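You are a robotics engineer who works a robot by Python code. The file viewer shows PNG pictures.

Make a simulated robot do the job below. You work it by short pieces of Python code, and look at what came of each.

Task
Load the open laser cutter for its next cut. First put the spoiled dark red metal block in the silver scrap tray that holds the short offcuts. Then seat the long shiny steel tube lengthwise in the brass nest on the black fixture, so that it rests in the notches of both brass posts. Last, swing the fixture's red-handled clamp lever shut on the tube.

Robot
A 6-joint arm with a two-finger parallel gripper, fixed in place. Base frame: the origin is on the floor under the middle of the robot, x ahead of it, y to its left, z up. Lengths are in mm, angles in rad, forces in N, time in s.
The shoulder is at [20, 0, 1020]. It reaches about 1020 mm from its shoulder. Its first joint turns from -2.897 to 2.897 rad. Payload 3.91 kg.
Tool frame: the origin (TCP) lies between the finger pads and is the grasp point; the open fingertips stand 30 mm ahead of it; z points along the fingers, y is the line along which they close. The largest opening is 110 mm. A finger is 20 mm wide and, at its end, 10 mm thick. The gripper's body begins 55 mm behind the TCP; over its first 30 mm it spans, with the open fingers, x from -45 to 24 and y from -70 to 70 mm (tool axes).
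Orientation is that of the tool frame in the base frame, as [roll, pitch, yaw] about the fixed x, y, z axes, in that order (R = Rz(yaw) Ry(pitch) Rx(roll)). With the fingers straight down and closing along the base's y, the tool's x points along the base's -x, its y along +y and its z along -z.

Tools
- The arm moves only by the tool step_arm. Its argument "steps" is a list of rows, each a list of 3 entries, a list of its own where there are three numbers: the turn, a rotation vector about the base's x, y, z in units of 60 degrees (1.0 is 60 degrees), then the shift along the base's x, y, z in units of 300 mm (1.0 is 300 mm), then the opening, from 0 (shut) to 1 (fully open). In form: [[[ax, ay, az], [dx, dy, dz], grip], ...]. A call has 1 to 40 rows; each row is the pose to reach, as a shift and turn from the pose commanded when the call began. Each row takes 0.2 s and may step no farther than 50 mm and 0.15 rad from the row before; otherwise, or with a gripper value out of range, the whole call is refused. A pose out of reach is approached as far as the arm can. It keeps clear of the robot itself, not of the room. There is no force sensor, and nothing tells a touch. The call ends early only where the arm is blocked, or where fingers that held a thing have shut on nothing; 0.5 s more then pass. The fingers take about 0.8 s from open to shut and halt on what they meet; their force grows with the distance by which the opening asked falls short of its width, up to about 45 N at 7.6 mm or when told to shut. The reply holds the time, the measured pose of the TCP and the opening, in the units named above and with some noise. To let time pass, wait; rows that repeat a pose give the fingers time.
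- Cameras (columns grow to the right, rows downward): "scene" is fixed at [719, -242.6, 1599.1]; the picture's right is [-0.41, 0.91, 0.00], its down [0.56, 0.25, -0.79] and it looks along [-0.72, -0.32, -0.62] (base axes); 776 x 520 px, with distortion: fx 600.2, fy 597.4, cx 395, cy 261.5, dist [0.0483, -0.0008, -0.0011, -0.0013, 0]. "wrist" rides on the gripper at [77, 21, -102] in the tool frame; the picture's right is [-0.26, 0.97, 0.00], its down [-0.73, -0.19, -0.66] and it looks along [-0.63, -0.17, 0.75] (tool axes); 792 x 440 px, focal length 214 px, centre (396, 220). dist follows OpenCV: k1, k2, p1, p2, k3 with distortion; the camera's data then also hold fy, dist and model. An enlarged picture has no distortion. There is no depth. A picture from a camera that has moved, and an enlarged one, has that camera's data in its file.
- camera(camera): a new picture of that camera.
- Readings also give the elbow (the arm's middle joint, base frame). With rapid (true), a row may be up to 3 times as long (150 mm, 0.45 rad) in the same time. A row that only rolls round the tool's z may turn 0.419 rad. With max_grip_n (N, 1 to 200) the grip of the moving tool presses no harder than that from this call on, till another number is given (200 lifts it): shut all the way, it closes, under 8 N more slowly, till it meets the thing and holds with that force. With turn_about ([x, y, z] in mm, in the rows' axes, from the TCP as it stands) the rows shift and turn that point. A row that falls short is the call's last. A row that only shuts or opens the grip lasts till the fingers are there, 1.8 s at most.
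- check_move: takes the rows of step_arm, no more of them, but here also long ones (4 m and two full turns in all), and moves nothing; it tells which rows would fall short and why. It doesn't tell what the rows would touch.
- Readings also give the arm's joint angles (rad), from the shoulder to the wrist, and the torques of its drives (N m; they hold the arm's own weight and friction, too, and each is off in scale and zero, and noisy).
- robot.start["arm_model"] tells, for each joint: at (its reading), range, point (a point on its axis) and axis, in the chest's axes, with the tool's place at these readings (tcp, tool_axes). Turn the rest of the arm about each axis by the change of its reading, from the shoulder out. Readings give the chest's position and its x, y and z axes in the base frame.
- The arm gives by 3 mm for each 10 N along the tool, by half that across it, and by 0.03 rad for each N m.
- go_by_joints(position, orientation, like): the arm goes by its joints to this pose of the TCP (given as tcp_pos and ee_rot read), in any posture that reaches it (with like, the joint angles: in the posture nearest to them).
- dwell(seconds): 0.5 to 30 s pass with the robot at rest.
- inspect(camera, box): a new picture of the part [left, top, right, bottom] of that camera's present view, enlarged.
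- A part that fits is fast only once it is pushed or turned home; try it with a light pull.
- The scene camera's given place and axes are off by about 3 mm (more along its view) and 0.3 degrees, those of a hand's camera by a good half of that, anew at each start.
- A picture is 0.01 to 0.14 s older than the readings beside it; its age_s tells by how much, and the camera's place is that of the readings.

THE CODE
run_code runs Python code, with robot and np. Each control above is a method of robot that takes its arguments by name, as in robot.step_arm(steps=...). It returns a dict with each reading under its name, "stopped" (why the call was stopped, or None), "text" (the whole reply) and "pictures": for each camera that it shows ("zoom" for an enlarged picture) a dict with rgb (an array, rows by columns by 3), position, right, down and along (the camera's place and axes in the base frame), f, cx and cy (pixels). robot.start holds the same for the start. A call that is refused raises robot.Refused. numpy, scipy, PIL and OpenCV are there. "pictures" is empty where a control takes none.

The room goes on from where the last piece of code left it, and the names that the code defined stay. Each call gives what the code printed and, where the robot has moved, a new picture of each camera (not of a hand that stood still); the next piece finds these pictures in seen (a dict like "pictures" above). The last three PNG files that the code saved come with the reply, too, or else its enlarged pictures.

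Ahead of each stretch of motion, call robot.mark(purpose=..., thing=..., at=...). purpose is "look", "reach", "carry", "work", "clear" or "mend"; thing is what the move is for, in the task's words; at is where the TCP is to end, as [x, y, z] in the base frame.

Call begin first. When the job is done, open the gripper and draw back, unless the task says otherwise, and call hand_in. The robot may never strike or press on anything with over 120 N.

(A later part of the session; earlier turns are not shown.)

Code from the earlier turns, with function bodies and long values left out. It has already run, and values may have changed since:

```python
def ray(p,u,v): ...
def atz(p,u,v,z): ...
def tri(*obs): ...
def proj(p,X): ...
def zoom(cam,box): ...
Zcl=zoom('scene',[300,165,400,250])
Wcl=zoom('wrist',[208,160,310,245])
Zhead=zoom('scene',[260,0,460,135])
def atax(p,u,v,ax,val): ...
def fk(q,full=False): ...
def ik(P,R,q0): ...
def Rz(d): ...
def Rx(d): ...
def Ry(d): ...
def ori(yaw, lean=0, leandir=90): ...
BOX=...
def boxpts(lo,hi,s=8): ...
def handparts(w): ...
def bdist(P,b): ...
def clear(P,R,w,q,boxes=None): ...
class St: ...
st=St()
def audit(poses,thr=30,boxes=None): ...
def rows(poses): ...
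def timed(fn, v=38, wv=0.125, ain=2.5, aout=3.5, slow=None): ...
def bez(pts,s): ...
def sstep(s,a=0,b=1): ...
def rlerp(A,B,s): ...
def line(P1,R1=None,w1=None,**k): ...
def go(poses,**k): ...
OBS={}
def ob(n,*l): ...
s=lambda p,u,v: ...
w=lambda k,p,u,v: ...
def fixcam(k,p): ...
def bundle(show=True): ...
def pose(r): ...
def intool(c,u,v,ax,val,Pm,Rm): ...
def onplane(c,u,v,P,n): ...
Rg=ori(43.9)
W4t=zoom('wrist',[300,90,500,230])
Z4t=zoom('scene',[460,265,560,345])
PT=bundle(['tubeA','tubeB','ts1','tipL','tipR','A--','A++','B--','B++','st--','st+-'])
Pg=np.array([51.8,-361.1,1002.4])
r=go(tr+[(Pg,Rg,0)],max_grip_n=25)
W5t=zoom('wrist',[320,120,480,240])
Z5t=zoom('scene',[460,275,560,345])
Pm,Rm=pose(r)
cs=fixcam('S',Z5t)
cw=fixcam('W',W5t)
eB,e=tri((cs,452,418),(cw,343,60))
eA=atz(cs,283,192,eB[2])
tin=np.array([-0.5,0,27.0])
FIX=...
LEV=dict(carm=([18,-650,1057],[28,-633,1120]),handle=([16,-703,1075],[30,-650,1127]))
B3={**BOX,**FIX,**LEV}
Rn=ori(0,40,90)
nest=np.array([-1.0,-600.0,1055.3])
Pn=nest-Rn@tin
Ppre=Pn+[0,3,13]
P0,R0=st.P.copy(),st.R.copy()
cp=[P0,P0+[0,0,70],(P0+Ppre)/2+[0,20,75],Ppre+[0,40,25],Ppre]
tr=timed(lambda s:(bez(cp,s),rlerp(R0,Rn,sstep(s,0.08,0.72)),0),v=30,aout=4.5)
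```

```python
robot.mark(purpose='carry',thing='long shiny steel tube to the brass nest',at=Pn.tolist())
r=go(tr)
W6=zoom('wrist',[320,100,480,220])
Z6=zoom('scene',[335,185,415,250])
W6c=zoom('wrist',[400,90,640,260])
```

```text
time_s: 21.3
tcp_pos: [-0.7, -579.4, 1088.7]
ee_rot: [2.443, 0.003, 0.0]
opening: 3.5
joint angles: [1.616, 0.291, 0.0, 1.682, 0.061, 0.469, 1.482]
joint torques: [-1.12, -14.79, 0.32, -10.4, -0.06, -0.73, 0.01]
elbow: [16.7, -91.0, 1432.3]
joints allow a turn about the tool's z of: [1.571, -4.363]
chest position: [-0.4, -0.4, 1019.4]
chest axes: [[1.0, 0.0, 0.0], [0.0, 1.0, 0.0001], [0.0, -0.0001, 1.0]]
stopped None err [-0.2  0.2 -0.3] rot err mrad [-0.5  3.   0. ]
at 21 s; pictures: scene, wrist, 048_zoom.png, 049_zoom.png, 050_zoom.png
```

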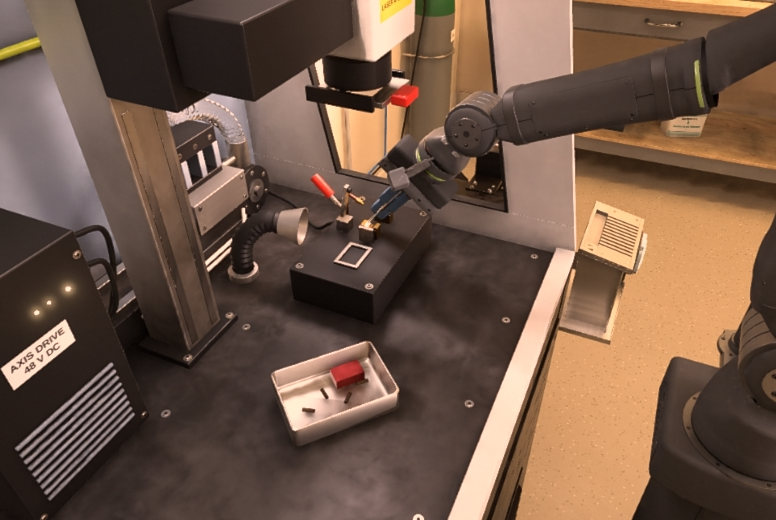

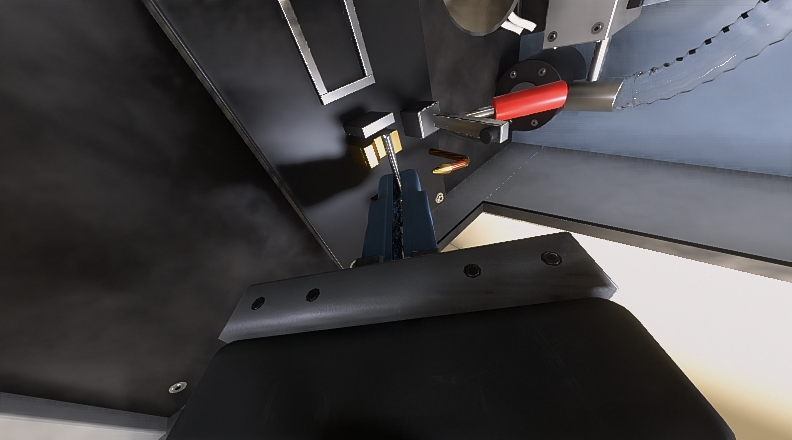

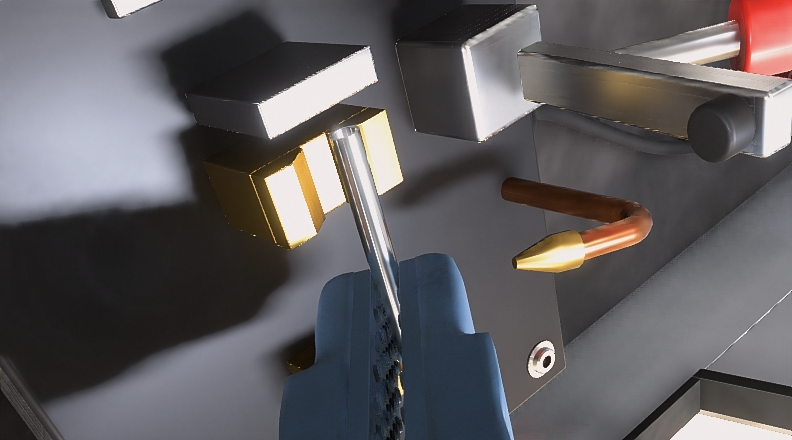

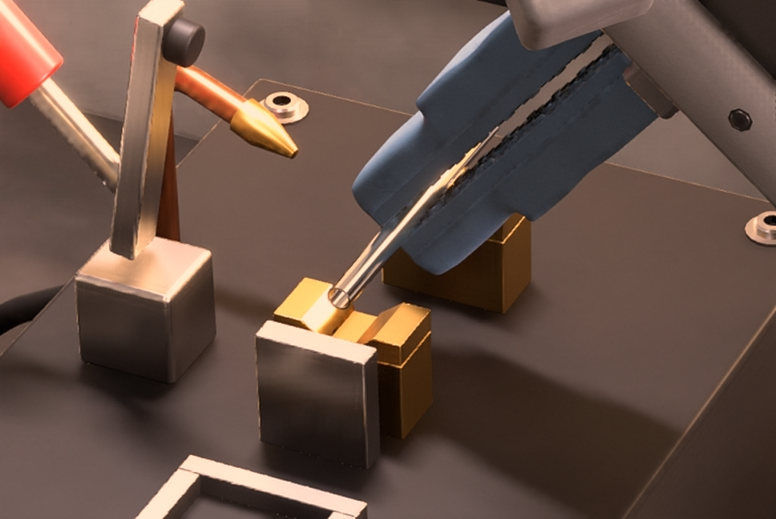

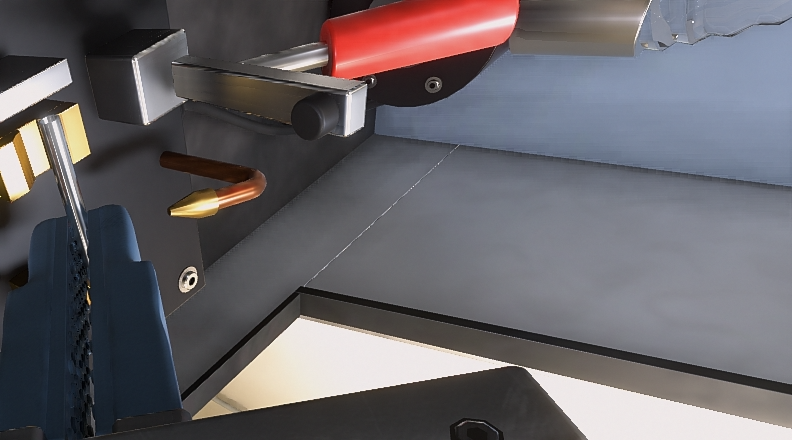

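```python
ob('st-+',w(6,W6,370,46));ob('st--',w(6,W6,377,80));ob('st++',w(6,W6,258,104));ob('st+-',w(6,W6,269,139))
ob('B-+',w(6,W6,386,109));ob('B--',w(6,W6,403,180));ob('nozzle',w(6,W6,514,263))
ob('tE',s(Z6,338,298),w(6,W6,343,133))
ob('B++',w(6,W6,251,173));ob('B+-',w(6,W6,276,244))
ob('notchL+',s(Z6,330,335));OBS.pop('notchL+')
ob('fs4',s(Z6,283,100),w(6,W6,547,361))
ob('pad',s(Z6,194,45),w(6,W6,708,132))
ob('armb++',s(Z6,133,260),w(6,W6,517,52));ob('armb+-',s(Z6,154,238),w(6,W6,524,98))
ob('armt++',s(Zcl,367,140),w(6,W6c,347,95));ob('armt+-',s(Zcl,383,122),w(6,W6c,346,137));ob('armt-+',s(Zcl,349,134),w(6,W6c,366,83))
PT=bundle(['tE','A--','A-+','A+-','A++','B--','B-+','B+-','B++','st--','st+-','nozzle','pad','armb++','armb+-','armt++','armt+-','armt-+','fs4'])
cs=fixcam('S',Z6);cw=fixcam(6,W6)
xB0=(PT['B--'][0]+PT['B+-'][0])/2;xB1=(PT['B-+'][0]+PT['B++'][0])/2
print('notch scene -x',[atax(cs,u,v,0,xB0) for u,v in [(354,310),(378,317),(403,303)]])
print('notch wrist',atax(cw,301,148,0,xB1),atax(cw,325,133,0,xB1),atax(cw,324,213,0,xB0),atax(cw,347,200,0,xB0))
print('far end',atz(cs,478,146,PT['tE'][2]))
Pm,Rm=pose(r);print('tube end in tool',Rm.T@(PT['tE']-Pm))
print('handle end',tri((fixcam('S',Zcl),168,70),(fixcam(0,Wcl),176,402),(fixcam(6,W6c),514,12)))
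print('handle base',tri((fixcam('S',Zcl),272,186),(fixcam(0,Wcl),302,327),(fixcam(6,W6c),327,50)))
```

```text
rms 0.66 S [-0.1  0.4  0.2  0.1 -0.3  0.3] W [-1.5 -0.3  0.4  0.3 -0.3 -0.1]
nozzle [  -6.5 -626.9 1070.1] 0.9
A-- [ -32.  -614.1 1056.9] 0.4
A-+ [ -18.9 -613.9 1057.2] 0.1
A+- [ -31.8 -586.1 1057.2] 0.0
A++ [ -18.8 -586.  1057. ] 0.6
B-- [  15.9 -614.  1057. ] 0.9
B-+ [  29.7 -613.9 1057.4] 0.8
B+- [  16.8 -585.7 1056.2] 4.9
B++ [  30.6 -585.4 1056.4] 3.0
st-- [  36.  -612.1 1059.8] 1.0
st+- [  36.  -588.2 1060.2] 0.8
tE [  33.6 -597.6 1067.7] 0.4
fs4 [ -67.9 -662.  1038.4] 0.1
pad [  23.1 -632.5 1110.3] 0.9
armb++ [  27.3 -646.9 1059.2] 0.0
armb+- [  18.2 -647.  1059. ] 0.4
armt++ [  26.7 -637.3 1116.3] 0.1
armt+- [  17.7 -637.4 1116.5] 0.0
armt-+ [  27.3 -642.  1117.4] 0.5
notch scene -x [array([  16.4, -603.1, 1052.6]), array([  16.4, -597.8, 1052.4]), array([  16.4, -592.1, 1057.3])]
notch wrist [  30.1 -596.  1055.2] [  30.1 -602.  1054.6] [  16.4 -597.7 1052.8] [  16.4 -603.1 1053.2]
far end [ -27.3 -595.8 1067.7]
tube end in tool [34.4  0.5 27.7]
handle end (array([  22.4, -697.1, 1121.5]), [1.2, 0.3, 1.3])
handle base (array([  23.1, -668.6, 1092.6]), [0.2, 0.2, 0.3])
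at 21 s; pictures: none, as the robot has not moved
```

```python
OBS['B++'].pop();OBS['B+-'].pop()
Pn=st.P+[0,-2.7,-12.6]
robot.mark(purpose='carry',thing='long shiny steel tube to the brass nest',at=Pn.tolist())
r=go(line(Pn,v=5))
W7=zoom('wrist',[320,100,480,220])
Z7=zoom('scene',[335,185,415,250])
```

```text
time_s: 22.6
tcp_pos: [-1.0, -582.6, 1076.5]
ee_rot: [2.443, 0.003, 0.0]
opening: 3.5
joint angles: [1.616, 0.312, 0.0, 1.693, 0.066, 0.44, 1.473]
joint torques: [-0.29, -15.14, 0.09, -9.82, 0.06, -0.79, -0.11]
elbow: [16.4, -99.2, 1430.2]
joints allow a turn about the tool's z of: [1.571, -4.363]
chest position: [-0.4, -0.3, 1019.4]
chest axes: [[1.0, 0.0, 0.0], [0.0, 1.0, 0.0], [0.0, 0.0, 1.0]]
stopped None err [-0.5 -0.3  0.1] rot err mrad [-0.5  3.   0. ]
at 23 s; pictures: scene, wrist, 053_zoom.png, 054_zoom.png
```

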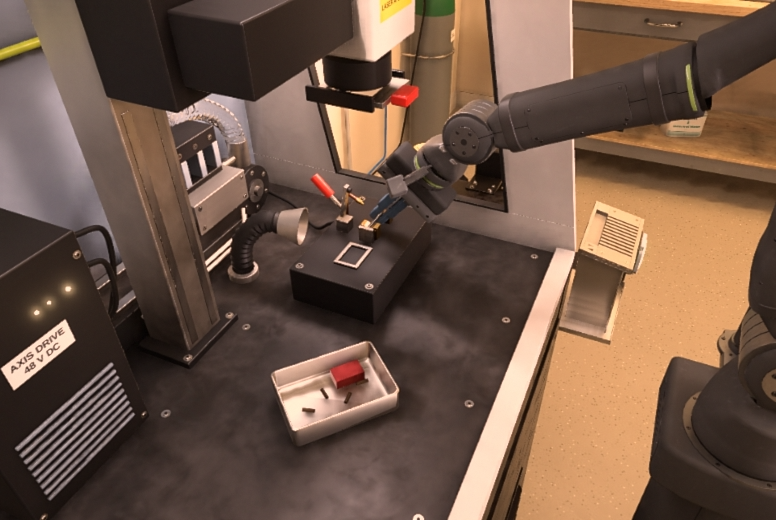

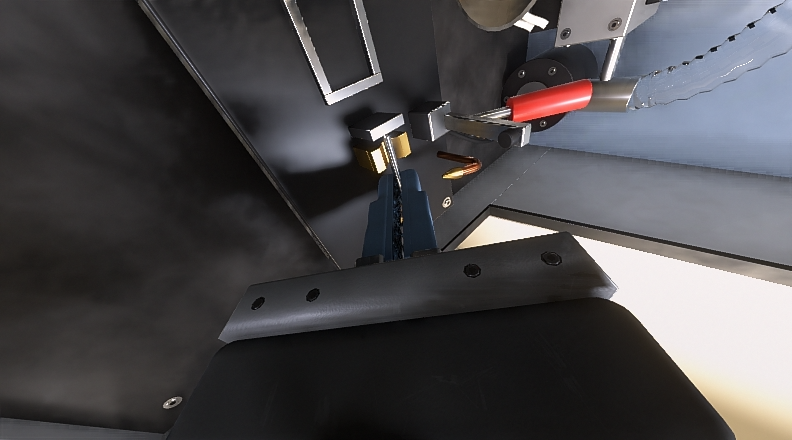

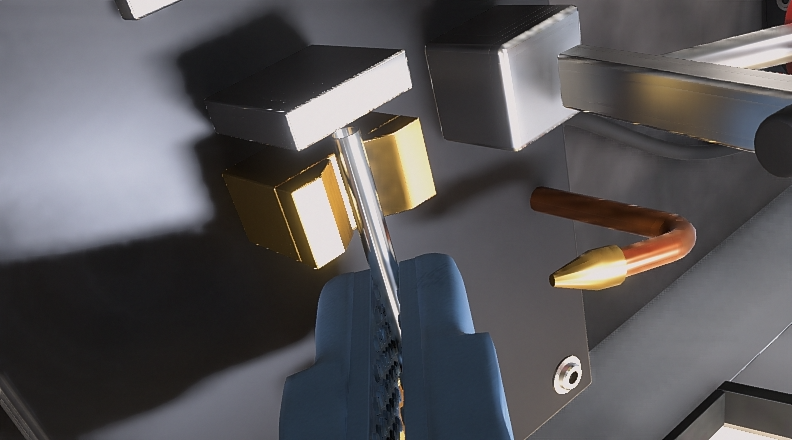

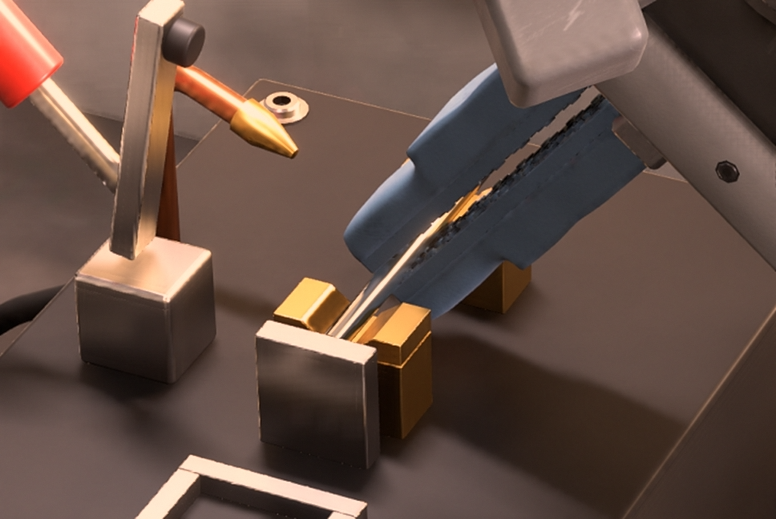

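```python
ch=fixcam('S',Zhead)
for z in (1290,1294,1298): print(z,atz(ch,565,380,z),atz(ch,612,333,z))
BOX['tab']=([20,-550,1279],[70,-520,1298])
def clear(P,R,w,q,boxes=None):
    boxes=boxes or BOX
    _,_,pts,axs=fk(q,True);out={}
    parts={k:(v@R.T+P,0) for k,v in handparts(w).items()}
    L=lambda a,b:np.linspace(a,b,20)
    parts['flange']=(L(P-R[:,2]*135,pts[5]),42)
    parts['wrist']=(L(pts[5]-axs[5]*35,pts[5]+axs[5]*35),42)
    parts['fore']=(L(pts[5],pts[4]),42)
    for k,(p,r) in parts.items():
        for n,b in boxes.items(): out[(k,n)]=bdist(p,b).min()-r
    return out
TUBE=dict(tube=([-37,-602.7,1052.7],[34,-597.7,1057.7]))
B3={**BOX,**FIX,**LEV,**TUBE}
C=np.array([22.8,-648.0,1065.2]);G=np.array([22.8,-682.9,1107.0]);gz=17
Rh=ori(90.2,57,90.2);Ph=G-Rh[:,2]*gz
P0,R0=st.P.copy(),st.R.copy()
cp=[P0,P0-R0[:,2]*55,np.array([22.8,-530,1160]),Ph-Rh[:,2]*85,Ph]
def f(s):
    a=sstep(s,0.07,0.62)
    return bez(cp,s),ori(90.2*a,40+17*sstep(s,0.15,0.68),90+0.2*a),15+19*sstep(s,0.2,0.5)
tr=timed(f,v=22,wv=0.135,ain=3,aout=4)
audit(tr,30,B3);audit(tr[3:],25,B3)
arc=timed(lambda s:(C+Rx(-80.4*s)@(G-C)-Rh[:,2]*gz,Rh,13.5),v=9)
q=st.q;
for P,R,_ in tr+arc: q=ik(P,R,q);print(np.round(q[4:],2).tolist(),end='')
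print();audit(tr[-1:]+arc,40,{**BOX,**FIX})
print(robot.check_move(steps=rows(tr+arc))['text'])
```

```text
1290 [  57.7 -526.4 1290. ] [  15.6 -527.4 1290. ]
1294 [  66.3 -522.7 1294. ] [  24.7 -523.7 1294. ]
1298 [  74.9 -519.  1298. ] [  33.9 -520.  1298. ]
21 rows; [((4.0, 0), ('fing', 'tube')), ((6.2, 1), ('fing', 'postB')), ((8.0, 0), ('fing', 'postA')), ((8.2, 0), ('fing', 'fix')), ((9.5, 16), ('fing', 'handle')), ((11.1, 15), ('fing', 'carm')), ((11.6, 17), ('fing', 'noz')), ((13.6, 18), ('flange', 'tab')), ((13.6, 18), ('fore', 'tab')), ((13.6, 18), ('wrist', 'tab')), ((14.0, 7), ('body', 'tab')), ((14.9, 20), ('fing', 'cone')), ((23.1, 20), ('body', 'carm')), ((24.5, 0), ('fing', 'cbase')), ((25.1, 5), ('body', 'head')), ((26.8, 1), ('fing', 'stop')), ((27.9, 20), ('flange', 'head')), ((28.8, 20), ('wrist', 'head')), ((29.0, 20), ('fore', 'head'))]
q end [1.57, 0.42, 0.0, 1.57, -0.0, 0.16, 0.01] min [1.57, 0.16, 0.0, 1.57, -0.0, 0.16, -0.02] max [1.62, 0.42, 0.0, 1.78, 0.07, 0.5, 1.48] dq [0.01, 0.05, 0.0, 0.05, 0.02, 0.05, 0.13]
18 rows; [((9.5, 13), ('fing', 'handle')), ((11.1, 12), ('fing', 'carm')), ((11.6, 14), ('fing', 'noz')), ((13.6, 15), ('flange', 'tab')), ((13.6, 15), ('fore', 'tab')), ((13.6, 15), ('wrist', 'tab')), ((14.0, 4), ('body', 'tab')), ((14.9, 17), ('fing', 'cone')), ((23.1, 17), ('body', 'carm'))]
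q end [1.57, 0.42, 0.0, 1.57, -0.0, 0.16, 0.01] min [1.57, 0.16, 0.0, 1.57, -0.0, 0.16, -0.02] max [1.61, 0.42, 0.0, 1.78, 0.05, 0.5, 1.28] dq [0.01, 0.09, 0.0, 0.05, 0.02, 0.06, 0.2]
[0.07, 0.44, 1.47][0.07, 0.46, 1.48][0.06, 0.49, 1.4][0.05, 0.5, 1.28][0.05, 0.49, 1.15][0.05, 0.48, 1.02][0.05, 0.46, 0.89][0.05, 0.44, 0.76][0.05, 0.41, 0.63][0.05, 0.39, 0.51][0.05, 0.35, 0.38][0.05, 0.32, 0.25][0.04, 0.28, 0.13][0.04, 0.24, 0.0][0.02, 0.19, -0.02][0.0, 0.19, -0.0][-0.0, 0.18, 0.0][-0.0, 0.17, 0.0][-0.0, 0.17, 0.01][-0.0, 0.16, 0.01][-0.0, 0.16, 0.01][-0.0, 0.16, 0.01][-0.0, 0.17, 0.01][-0.01, 0.17, 0.01][-0.01, 0.17, 0.01][-0.01, 0.17, 0.01][-0.01, 0.16, 0.01][-0.01, 0.16, 0.01][-0.01, 0.15, 0.01][-0.01, 0.13, 0.01][-0.01, 0.12, 0.01][-0.01, 0.11, 0.01][-0.01, 0.11, 0.01]
13 rows; [((9.3, 9), ('fing', 'noz')), ((13.1, 2), ('flange', 'tab')), ((13.1, 2), ('fore', 'tab')), ((13.1, 2), ('wrist', 'tab')), ((14.9, 0), ('fing', 'cone')), ((27.5, 2), ('flange', 'head')), ((28.8, 0), ('wrist', 'head')), ((29.0, 0), ('fore', 'head')), ((30.7, 12), ('fing', 'stop')), ((33.8, 12), ('fing', 'postB')), ((35.4, 0), ('body', 'noz')), ((38.5, 12), ('fing', 'cbase'))]
q end [1.57, 0.27, 0.0, 1.77, -0.01, 0.11, 0.01] min [1.57, 0.27, 0.0, 1.57, -0.01, 0.11, 0.01] max [1.57, 0.42, 0.0, 1.77, -0.0, 0.17, 0.01] dq [0.05, 0.1, 0.0, 0.13, 0.07, 0.28, 1.47]
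every row is in reach
at 23 s; pictures: scene, wrist
```

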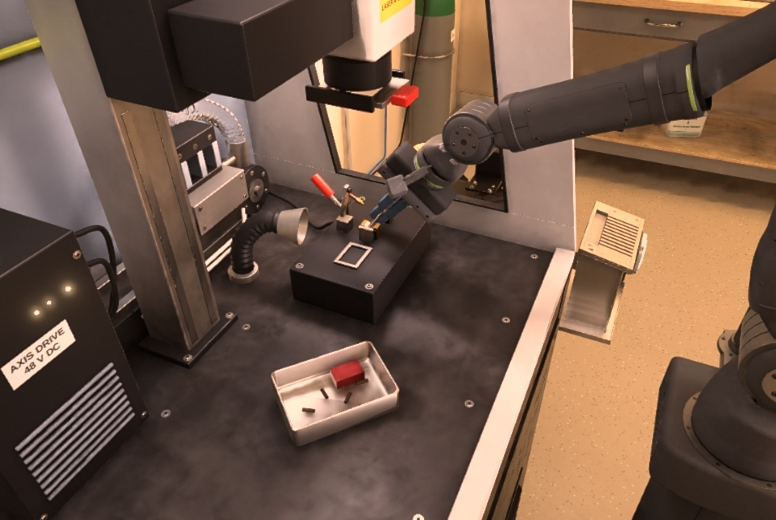

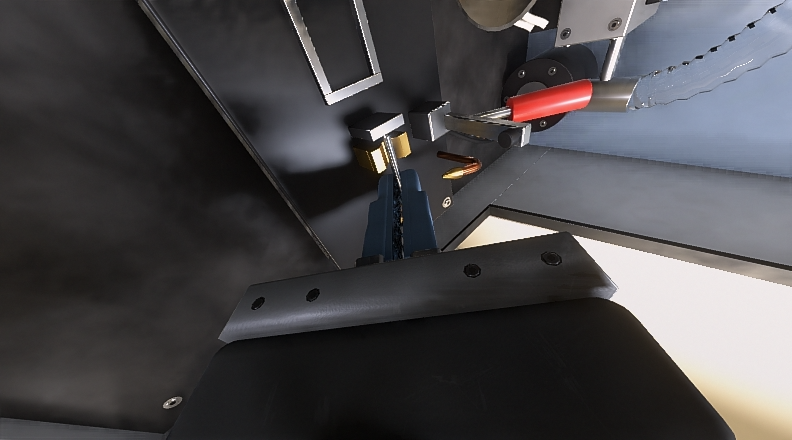

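```python
gz=19;TH=58.5
Rh=ori(90.2,TH,90.2);Ph=G-Rh[:,2]*gz
cp=[P0,P0-R0[:,2]*55,np.array([22.8,-525,1135]),Ph-Rh[:,2]*85,Ph]
def f(s):
    a=sstep(s,0.08,0.62)
    return bez(cp,s),ori(90.2*a,40+(TH-40)*sstep(s,0.05,0.5),90+0.2*a),15+19*sstep(s,0.2,0.5)
tr=timed(f,v=22,wv=0.135,ain=3,aout=4)
audit(tr,25,B3);audit(tr[2:],25,B3)
q=st.q;mn=99
for P,R,w_ in tr:
    q=ik(P,R,q);c=clear(P,R,w_,q,B3);mn=min(mn,min(v for k,v in c.items() if k[0]!='fing'));assert min(c.values())>3
print(mn);assert mn>15
robot.mark(purpose='clear',thing='long shiny steel tube',at=P0.tolist())
r=go([(P0,R0,15)])
robot.mark(purpose='reach',thing='red-handled clamp lever',at=Ph.tolist())
r=go(tr)
W8=zoom('wrist',[240,20,560,260])
Z8=zoom('scene',[300,160,415,250])
Z8h=zoom('scene',[290,50,500,200])
```

```text
21 rows; [((4.0, 0), ('fing', 'tube')), ((6.2, 1), ('fing', 'postB')), ((8.0, 0), ('fing', 'postA')), ((8.2, 0), ('fing', 'fix')), ((9.5, 16), ('fing', 'handle')), ((10.7, 17), ('fing', 'noz')), ((11.2, 15), ('fing', 'carm')), ((15.2, 20), ('fing', 'cone')), ((19.6, 19), ('flange', 'tab')), ((19.6, 19), ('fore', 'tab')), ((19.6, 19), ('wrist', 'tab')), ((24.5, 0), ('fing', 'cbase')), ((24.7, 20), ('body', 'carm'))]
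q end [1.57, 0.41, 0.0, 1.59, -0.01, 0.12, 0.01] min [1.57, 0.16, 0.0, 1.59, -0.01, 0.11, -0.03] max [1.62, 0.41, 0.0, 1.86, 0.15, 0.46, 1.48] dq [0.01, 0.05, 0.0, 0.06, 0.06, 0.05, 0.14]
19 rows; [((9.5, 14), ('fing', 'handle')), ((10.7, 15), ('fing', 'noz')), ((11.2, 13), ('fing', 'carm')), ((15.2, 18), ('fing', 'cone')), ((16.3, 0), ('fing', 'postB')), ((18.3, 0), ('fing', 'postA')), ((19.6, 17), ('flange', 'tab')), ((19.6, 17), ('fore', 'tab')), ((19.6, 17), ('wrist', 'tab')), ((23.7, 0), ('fing', 'tube')), ((24.7, 18), ('body', 'carm'))]
q end [1.57, 0.41, 0.0, 1.59, -0.01, 0.12, 0.01] min [1.57, 0.16, 0.0, 1.59, -0.01, 0.11, -0.03] max [1.61, 0.41, 0.0, 1.86, 0.15, 0.43, 1.4] dq [0.01, 0.07, 0.0, 0.06, 0.06, 0.05, 0.14]
19.573799130934688
time_s: 23.4
tcp_pos: [-1.0, -582.5, 1076.5]
ee_rot: [2.443, 0.003, 0.0]
opening: 14.8
joint angles: [1.618, 0.312, 0.0, 1.693, 0.066, 0.44, 1.473]
joint torques: [-0.75, -15.23, 0.32, -9.99, -0.01, -0.84, -0.05]
elbow: [16.4, -99.2, 1430.2]
joints allow a turn about the tool's z of: [1.571, -4.363]
chest position: [-0.4, -0.3, 1019.4]
chest axes: [[1.0, 0.0, 0.0], [0.0, 1.0, 0.0], [0.0, 0.0, 1.0]]
stopped None err [-0.5 -0.2  0.1] rot err mrad [-0.5  3.   0. ]
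time_s: 27.9
tcp_pos: [23.4, -668.0, 1114.7]
ee_rot: [3.133, 1.022, 1.568]
opening: 33.5
joint angles: [1.567, 0.414, 0.0, 1.587, 0.003, 0.12, 0.002]
joint torques: [-0.87, -17.82, 0.29, -10.2, -0.11, -1.1, 0.0]
elbow: [20.8, -140.0, 1413.7]
joints allow a turn about the tool's z of: [3.142, -3.142]
chest position: [-0.4, -0.3, 1019.4]
chest axes: [[1.0, 0.0, 0.0], [0.0, 1.0, 0.0], [0.0, 0.0, 1.0]]
stopped None err [ 0.7 -1.3 -2.2] rot err mrad [-1.  -4.5  1. ]
at 28 s; pictures: scene, wrist, 060_zoom.png, 061_zoom.png, 062_zoom.png
```

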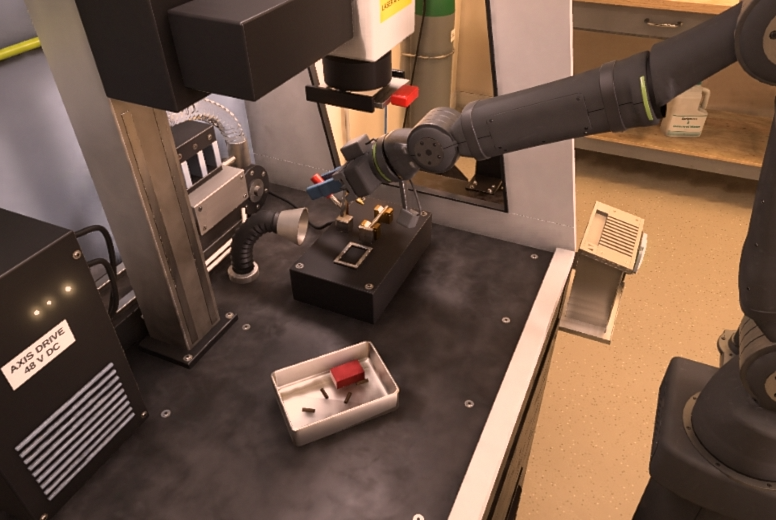

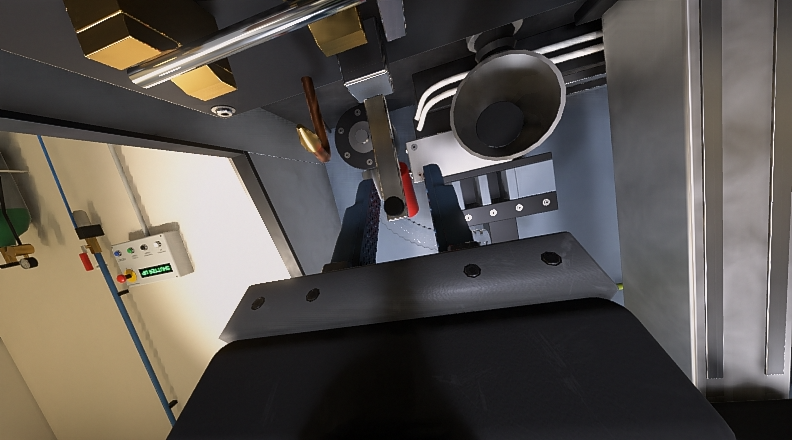

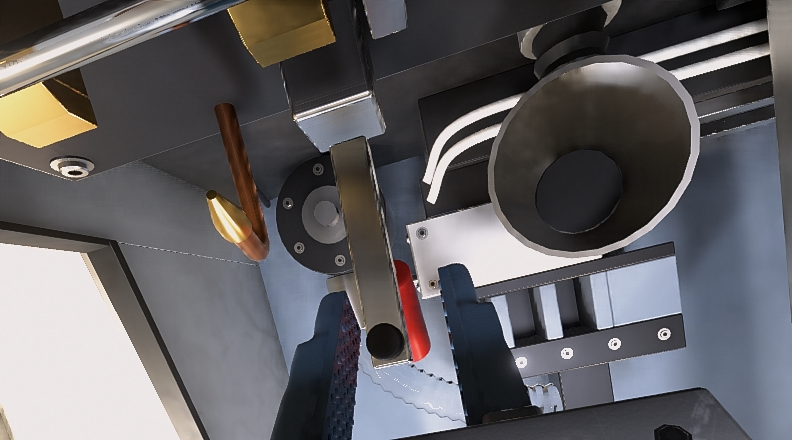

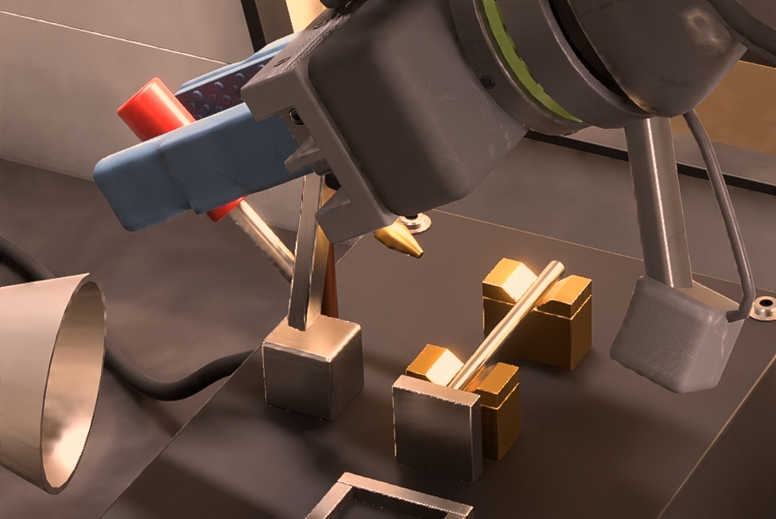

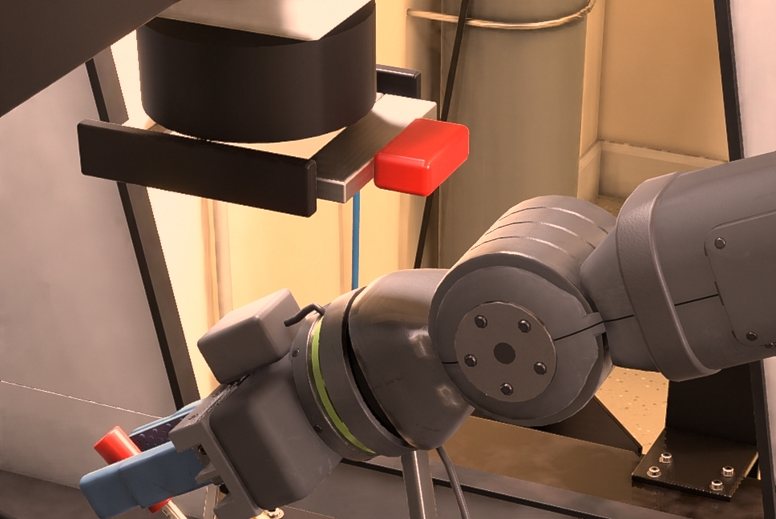

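```python
G1=G+[0,-0.8,-1.3]
arc=timed(lambda s:(Ph+(Rx(-81*s)@(G1-C)-(G1-C)),Rh,0),v=7.5,ain=3,aout=4)
audit(arc,25,{**BOX,**FIX})
robot.mark(purpose='work',thing='red-handled clamp lever',at=arc[-1][0].tolist())
r=go([(Ph,Rh,0)],max_grip_n=13)
assert 9<r['opening']<17
r=go(arc)
W9=zoom('wrist',[280,60,520,260])
Z9=zoom('scene',[320,160,430,250])
```

```text
14 rows; [((16.5, 10), ('fing', 'noz')), ((18.7, 2), ('flange', 'tab')), ((18.9, 1), ('fore', 'tab')), ((18.9, 1), ('wrist', 'tab'))]
q end [1.57, 0.26, 0.0, 1.78, -0.02, 0.08, 0.02] min [1.57, 0.26, 0.0, 1.59, -0.02, 0.08, 0.01] max [1.57, 0.41, 0.0, 1.78, -0.01, 0.13, 0.02] dq [0.0, 0.02, 0.0, 0.02, 0.01, 0.01, 0.01]
time_s: 29.8
tcp_pos: [22.4, -667.3, 1116.7]
ee_rot: [3.132, 1.021, 1.567]
opening: 14.9
joint angles: [1.566, 0.414, 0.0, 1.587, 0.01, 0.119, -0.007]
joint torques: [1.96, -17.37, 0.48, -10.18, -0.15, -0.8, -0.05]
elbow: [18.3, -140.5, 1419.1]
joints allow a turn about the tool's z of: [3.142, -3.142]
chest position: [-0.3, -0.3, 1019.4]
chest axes: [[1.0, 0.0, -0.0001], [0.0, 1.0, 0.0], [0.0001, 0.0, 1.0]]
stopped None err [-0.3 -0.6 -0.2] rot err mrad [ 0.  -5.   0.9]
time_s: 32.8
tcp_pos: [23.1, -598.1, 1121.7]
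ee_rot: [-3.139, 1.03, 1.58]
opening: 15.0
joint angles: [1.566, 0.262, 0.0, 1.778, 0.005, 0.07, -0.007]
joint torques: [-0.85, -12.54, 0.39, -5.05, -0.09, 0.71, 0.08]
elbow: [18.6, -80.9, 1433.7]
joints allow a turn about the tool's z of: [3.142, -3.142]
chest position: [-0.3, -0.5, 1019.4]
chest axes: [[1.0, 0.0, -0.0001], [0.0, 1.0, 0.0002], [0.0001, -0.0002, 1.0]]
stopped None err [ 0.4 -1.5  3.7] rot err mrad [-9.   1.3  3.5]
at 33 s; pictures: scene, wrist, 066_zoom.png, 067_zoom.png
```

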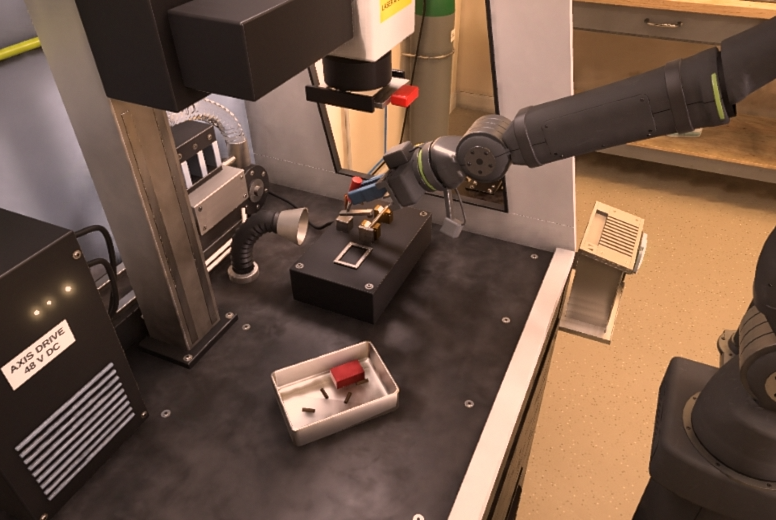

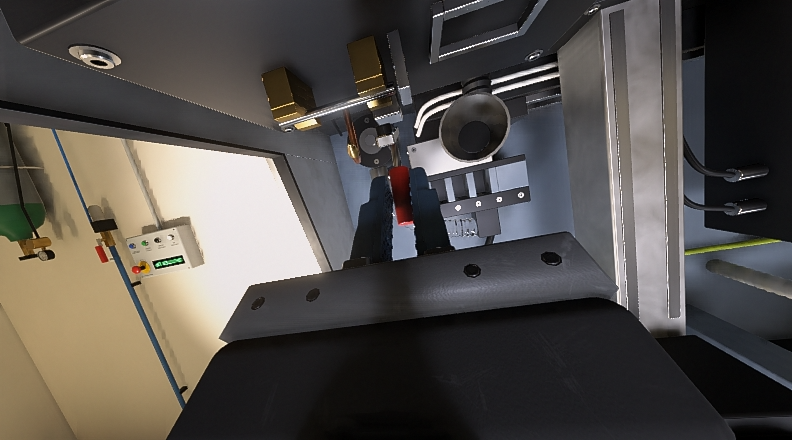

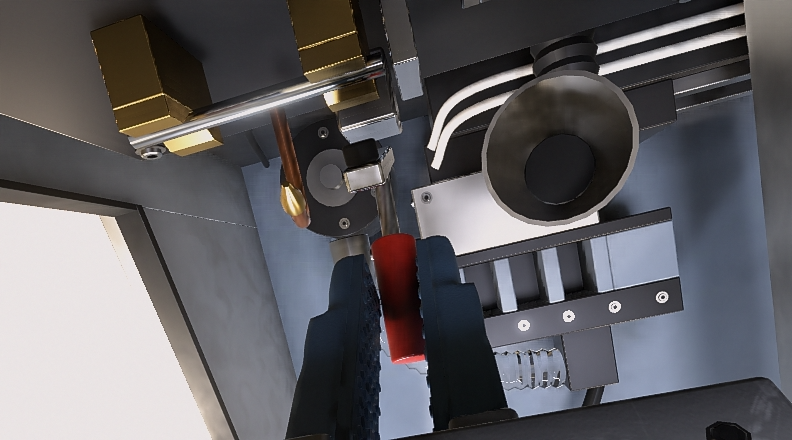

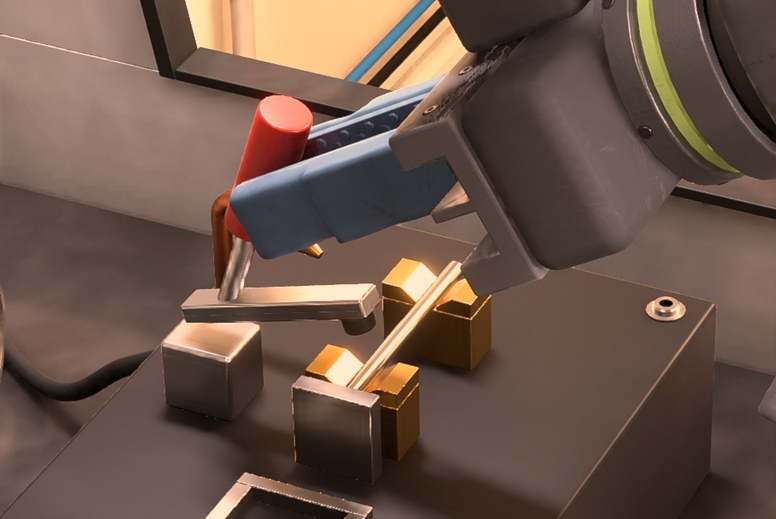

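```python
Z9b=zoom('scene',[335,175,400,240]);W9b=zoom('wrist',[345,85,435,185])
cs=fixcam('S',Z9);cw=fixcam('W',W9)
X=27.2
a0=atax(cs,185,322,0,X);a1=atax(cs,364,319,0,X);a2=atax(cs,361,302,0,X);a3=atax(cs,181,306,0,X)
print(a0,a1,a2,a3,np.degrees(np.arctan2(*(a1-a0)[[2,1]])))
co=fixcam('S',Z6);b0=atax(co,133,260,0,X);b1=atax(fixcam('S',Zcl),367,140,0,X);print(b0,b1,np.degrees(np.arctan2(*(b1-b0)[[2,1]])))
th=np.arctan2(*(a1-a0)[[2,1]])-np.arctan2(*(b1-b0)[[2,1]]);M=np.array([[np.cos(th),-np.sin(th)],[np.sin(th),np.cos(th)]])
C2=np.linalg.solve(np.eye(2)-M,((a0+a1)/2)[1:]-M@((b0+b1)/2)[1:]);print('pivot',C2,np.degrees(th))
for n,p in dict(pad=PT['pad'][1:],hb=[-668.6,1092.6],he=[-697.1,1121.5]).items(): print(n,C2+M@(np.array(p)-C2))
print('handle end seen',atax(cs,285,113,0,22.8))
Pm,Rm=pose(r);print('grasp pt',Pm+Rm[:,2]*gz,'tip',Pm+Rm[:,2]*29)
```

```text
[  27.2 -652.6 1061. ] [  27.2 -596.8 1077.2] [  27.2 -597.5 1082.5] [  27.2 -653.5 1066.1] 16.2428423297844
[  27.2 -646.9 1059.2] [  27.2 -637.  1116.7] 80.20504887729511
pivot [-648.4 1064.7] -63.96220654751072
pad [-600.4 1070.5]
hb [-632.2 1095.1]
he [-618.8 1133.4]
handle end seen [  22.8 -620.4 1133.1]
grasp pt [  23.2 -614.4 1111.9] tip [  23.3 -623.  1106.8]
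at 33 s; pictures: 069_zoom.png, 070_zoom.png
```

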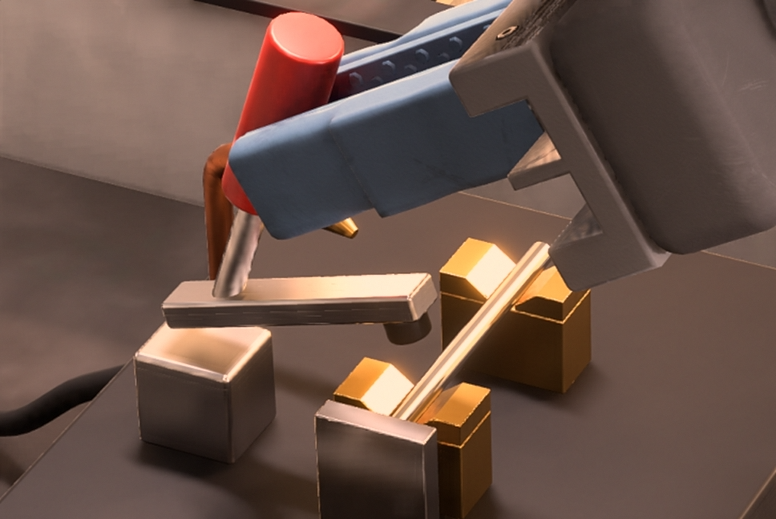

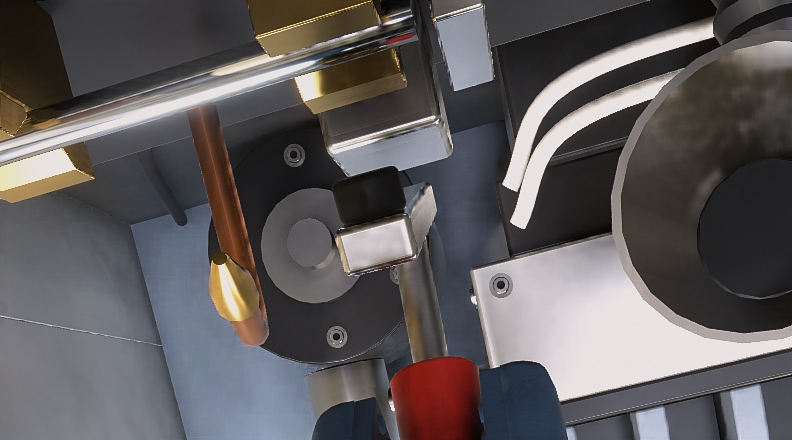

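```python
C=np.array([22.8,C2[0],C2[1]])
P0,R0=st.P.copy(),st.R.copy()
arc2=timed(lambda s:(C+Rx(-17*s)@(P0-C),Rx(-17*s)@R0,0),v=6,ain=3,aout=3)
audit(arc2,40,{**BOX,**FIX,**TUBE})
print(robot.check_move(steps=rows(arc2))['text'])
```

```text
7 rows; [((17.6, 0), ('fing', 'noz')), ((22.7, 6), ('fing', 'stop')), ((25.7, 6), ('fing', 'postB')), ((26.6, 6), ('fing', 'tube')), ((37.1, 6), ('fing', 'cbase'))]
q end [1.57, 0.3, 0.0, 1.96, 0.01, -0.44, -0.01] min [1.57, 0.26, 0.0, 1.79, -0.53, -0.44, -0.02] max [1.57, 0.3, 0.0, 1.96, 0.02, 0.07, 0.53] dq [0.0, 0.02, 0.0, 0.05, 0.55, 0.13, 0.55]
every row is in reach
at 33 s; pictures: scene, wrist
```

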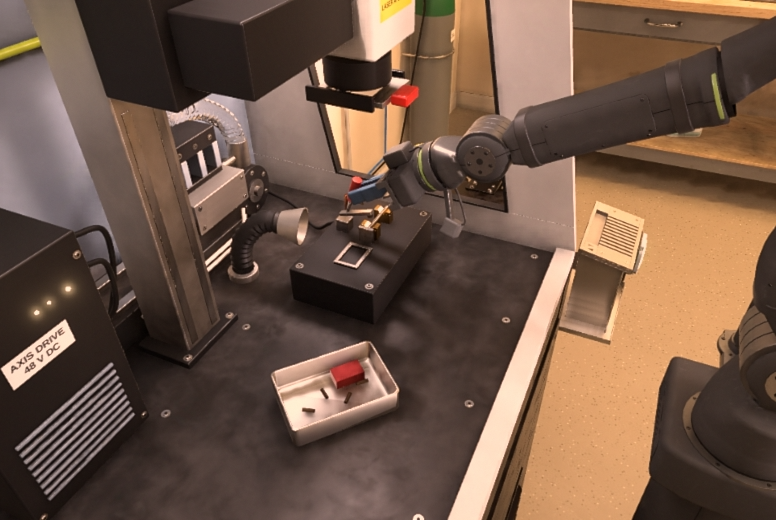

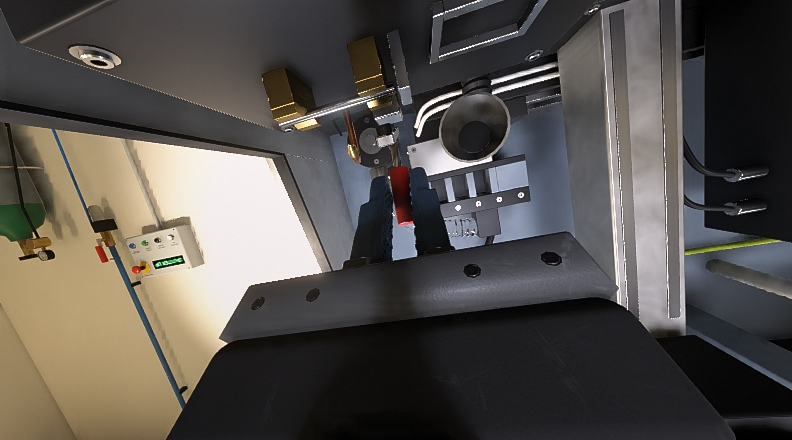

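```python
arc2=[(C+Rx(-a)@(P0-C),Rx(-a)@R0,0) for a in (0.1,3.2,6.8,10.4,13.4,15.6,16.7,17)]
robot.mark(purpose='work',thing='red-handled clamp lever',at=arc2[-1][0].tolist())
r=go(arc2,max_grip_n=25)
Z10=zoom('scene',[335,175,400,240]);W10=zoom('wrist',[335,85,445,205])
```

```text
time_s: 34.7
tcp_pos: [24.2, -584.4, 1103.8]
ee_rot: [-3.128, 1.324, 1.587]
opening: 14.4
joint angles: [1.562, 0.298, 0.0, 1.957, 0.012, -0.436, -0.014]
joint torques: [-0.35, -11.16, 0.29, -5.92, -0.02, -0.17, 0.01]
elbow: [20.7, -95.0, 1430.2]
joints allow a turn about the tool's z of: [2.967, -2.967]
chest position: [-0.4, -0.3, 1019.4]
chest axes: [[1.0, 0.0, -0.0001], [0.0, 1.0, 0.0], [0.0001, 0.0, 1.0]]
stopped None err [ 1.5 -1.1  3.3] rot err mrad [-6.3  2.3 -0.3]
at 35 s; pictures: scene, wrist, 074_zoom.png, 075_zoom.png
```

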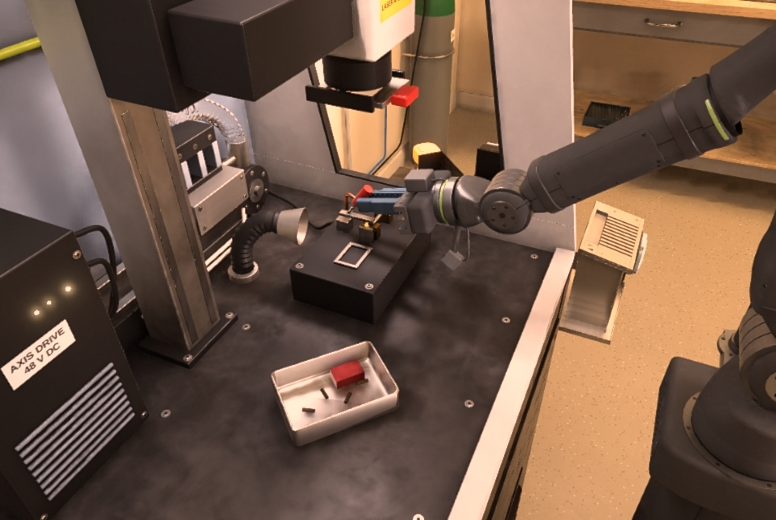

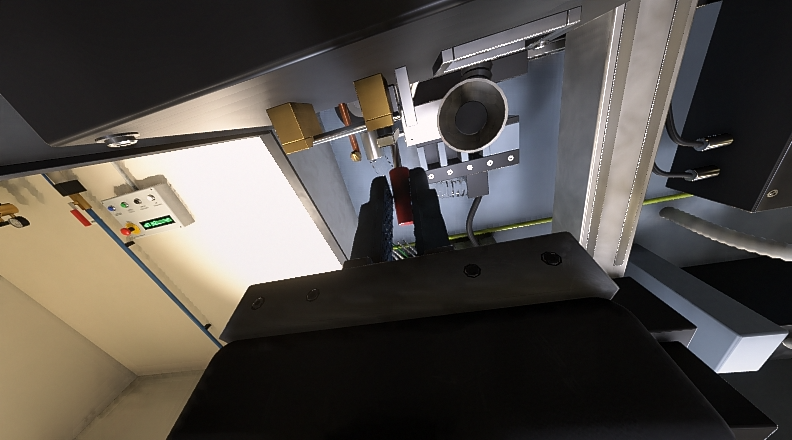

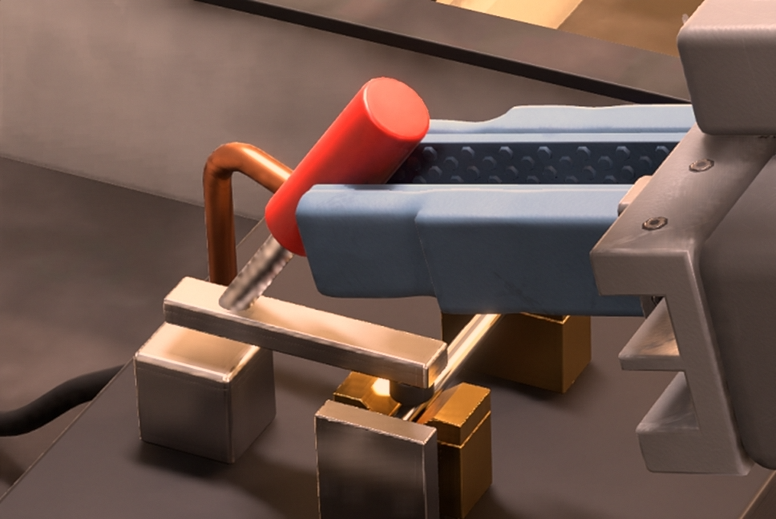

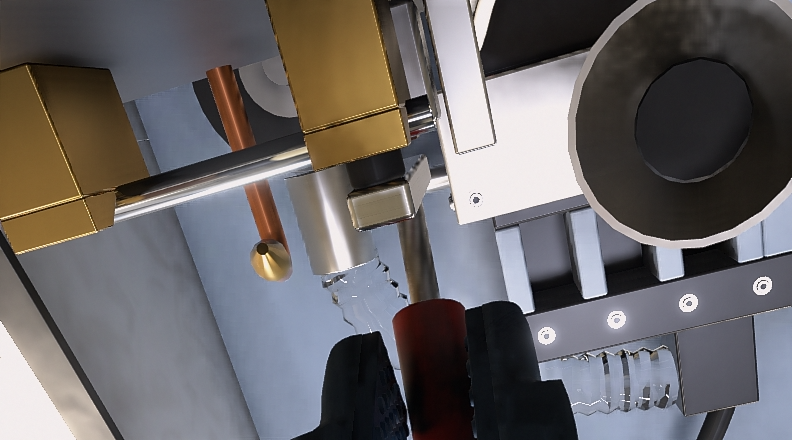

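```python
cs=fixcam('S',Z10)
a0=atax(cs,165,320,0,X);a1=atax(cs,428,388,0,X);a2=atax(cs,428,367,0,X);a3=atax(cs,164,301,0,X)
print(a0,a1,a2,a3,np.degrees(np.arctan2(*(a1-a0)[[2,1]])),np.degrees(np.arctan2(*(a2-a3)[[2,1]])))
print('pad bottom front',atax(cs,408,406,0,X))
Z10b=zoom('scene',[355,212,385,234])
```

```text
[  27.2 -653.  1062.4] [  27.2 -594.4 1062.3] [  27.2 -594.2 1067.4] [  27.2 -652.9 1066.9] -0.023010719973518574 0.4149109725971564
pad bottom front [  27.2 -598.9 1056.7]
at 35 s; pictures: 077_zoom.png
```

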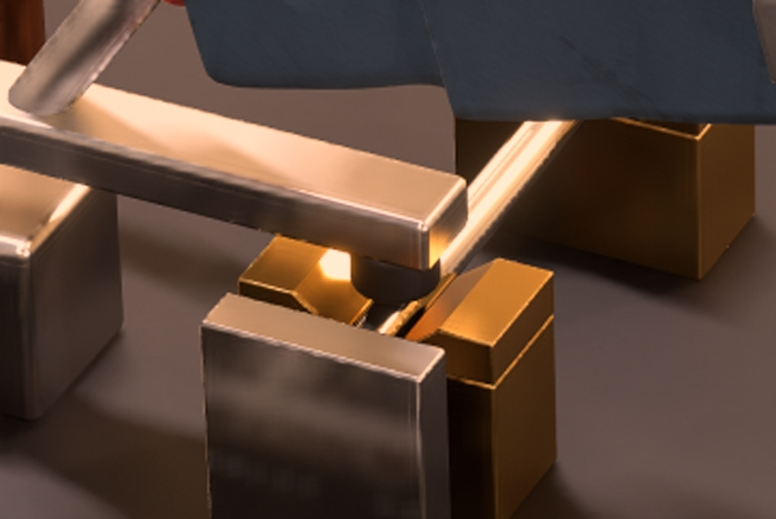

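```python
arc3=[(C+Rx(-a)@(P0-C),Rx(-a)@R0,0) for a in (18,19)]
robot.mark(purpose='work',thing='red-handled clamp lever',at=arc3[-1][0].tolist())
r=go(arc3)
Z11=zoom('scene',[335,175,400,240]);Z11b=zoom('scene',[355,212,385,234])
```

```text
time_s: 35.4
tcp_pos: [24.0, -584.9, 1101.9]
ee_rot: [3.136, 1.361, 1.574]
opening: 14.3
joint angles: [1.566, 0.312, 0.0, 1.97, -0.002, -0.503, 0.003]
joint torques: [1.31, -9.42, 0.25, -3.2, 0.2, 0.62, -0.03]
elbow: [18.5, -99.2, 1429.9]
joints allow a turn about the tool's z of: [2.967, -2.967]
chest position: [-0.3, -0.3, 1019.4]
chest axes: [[1.0, 0.0, -0.0001], [0.0, 1.0, 0.0], [0.0001, 0.0, 1.0]]
stopped None err [ 1.3 -2.8  3.6] rot err mrad [-8.4 -2.4  5.4]
at 35 s; pictures: scene, wrist, 079_zoom.png, 080_zoom.png
```

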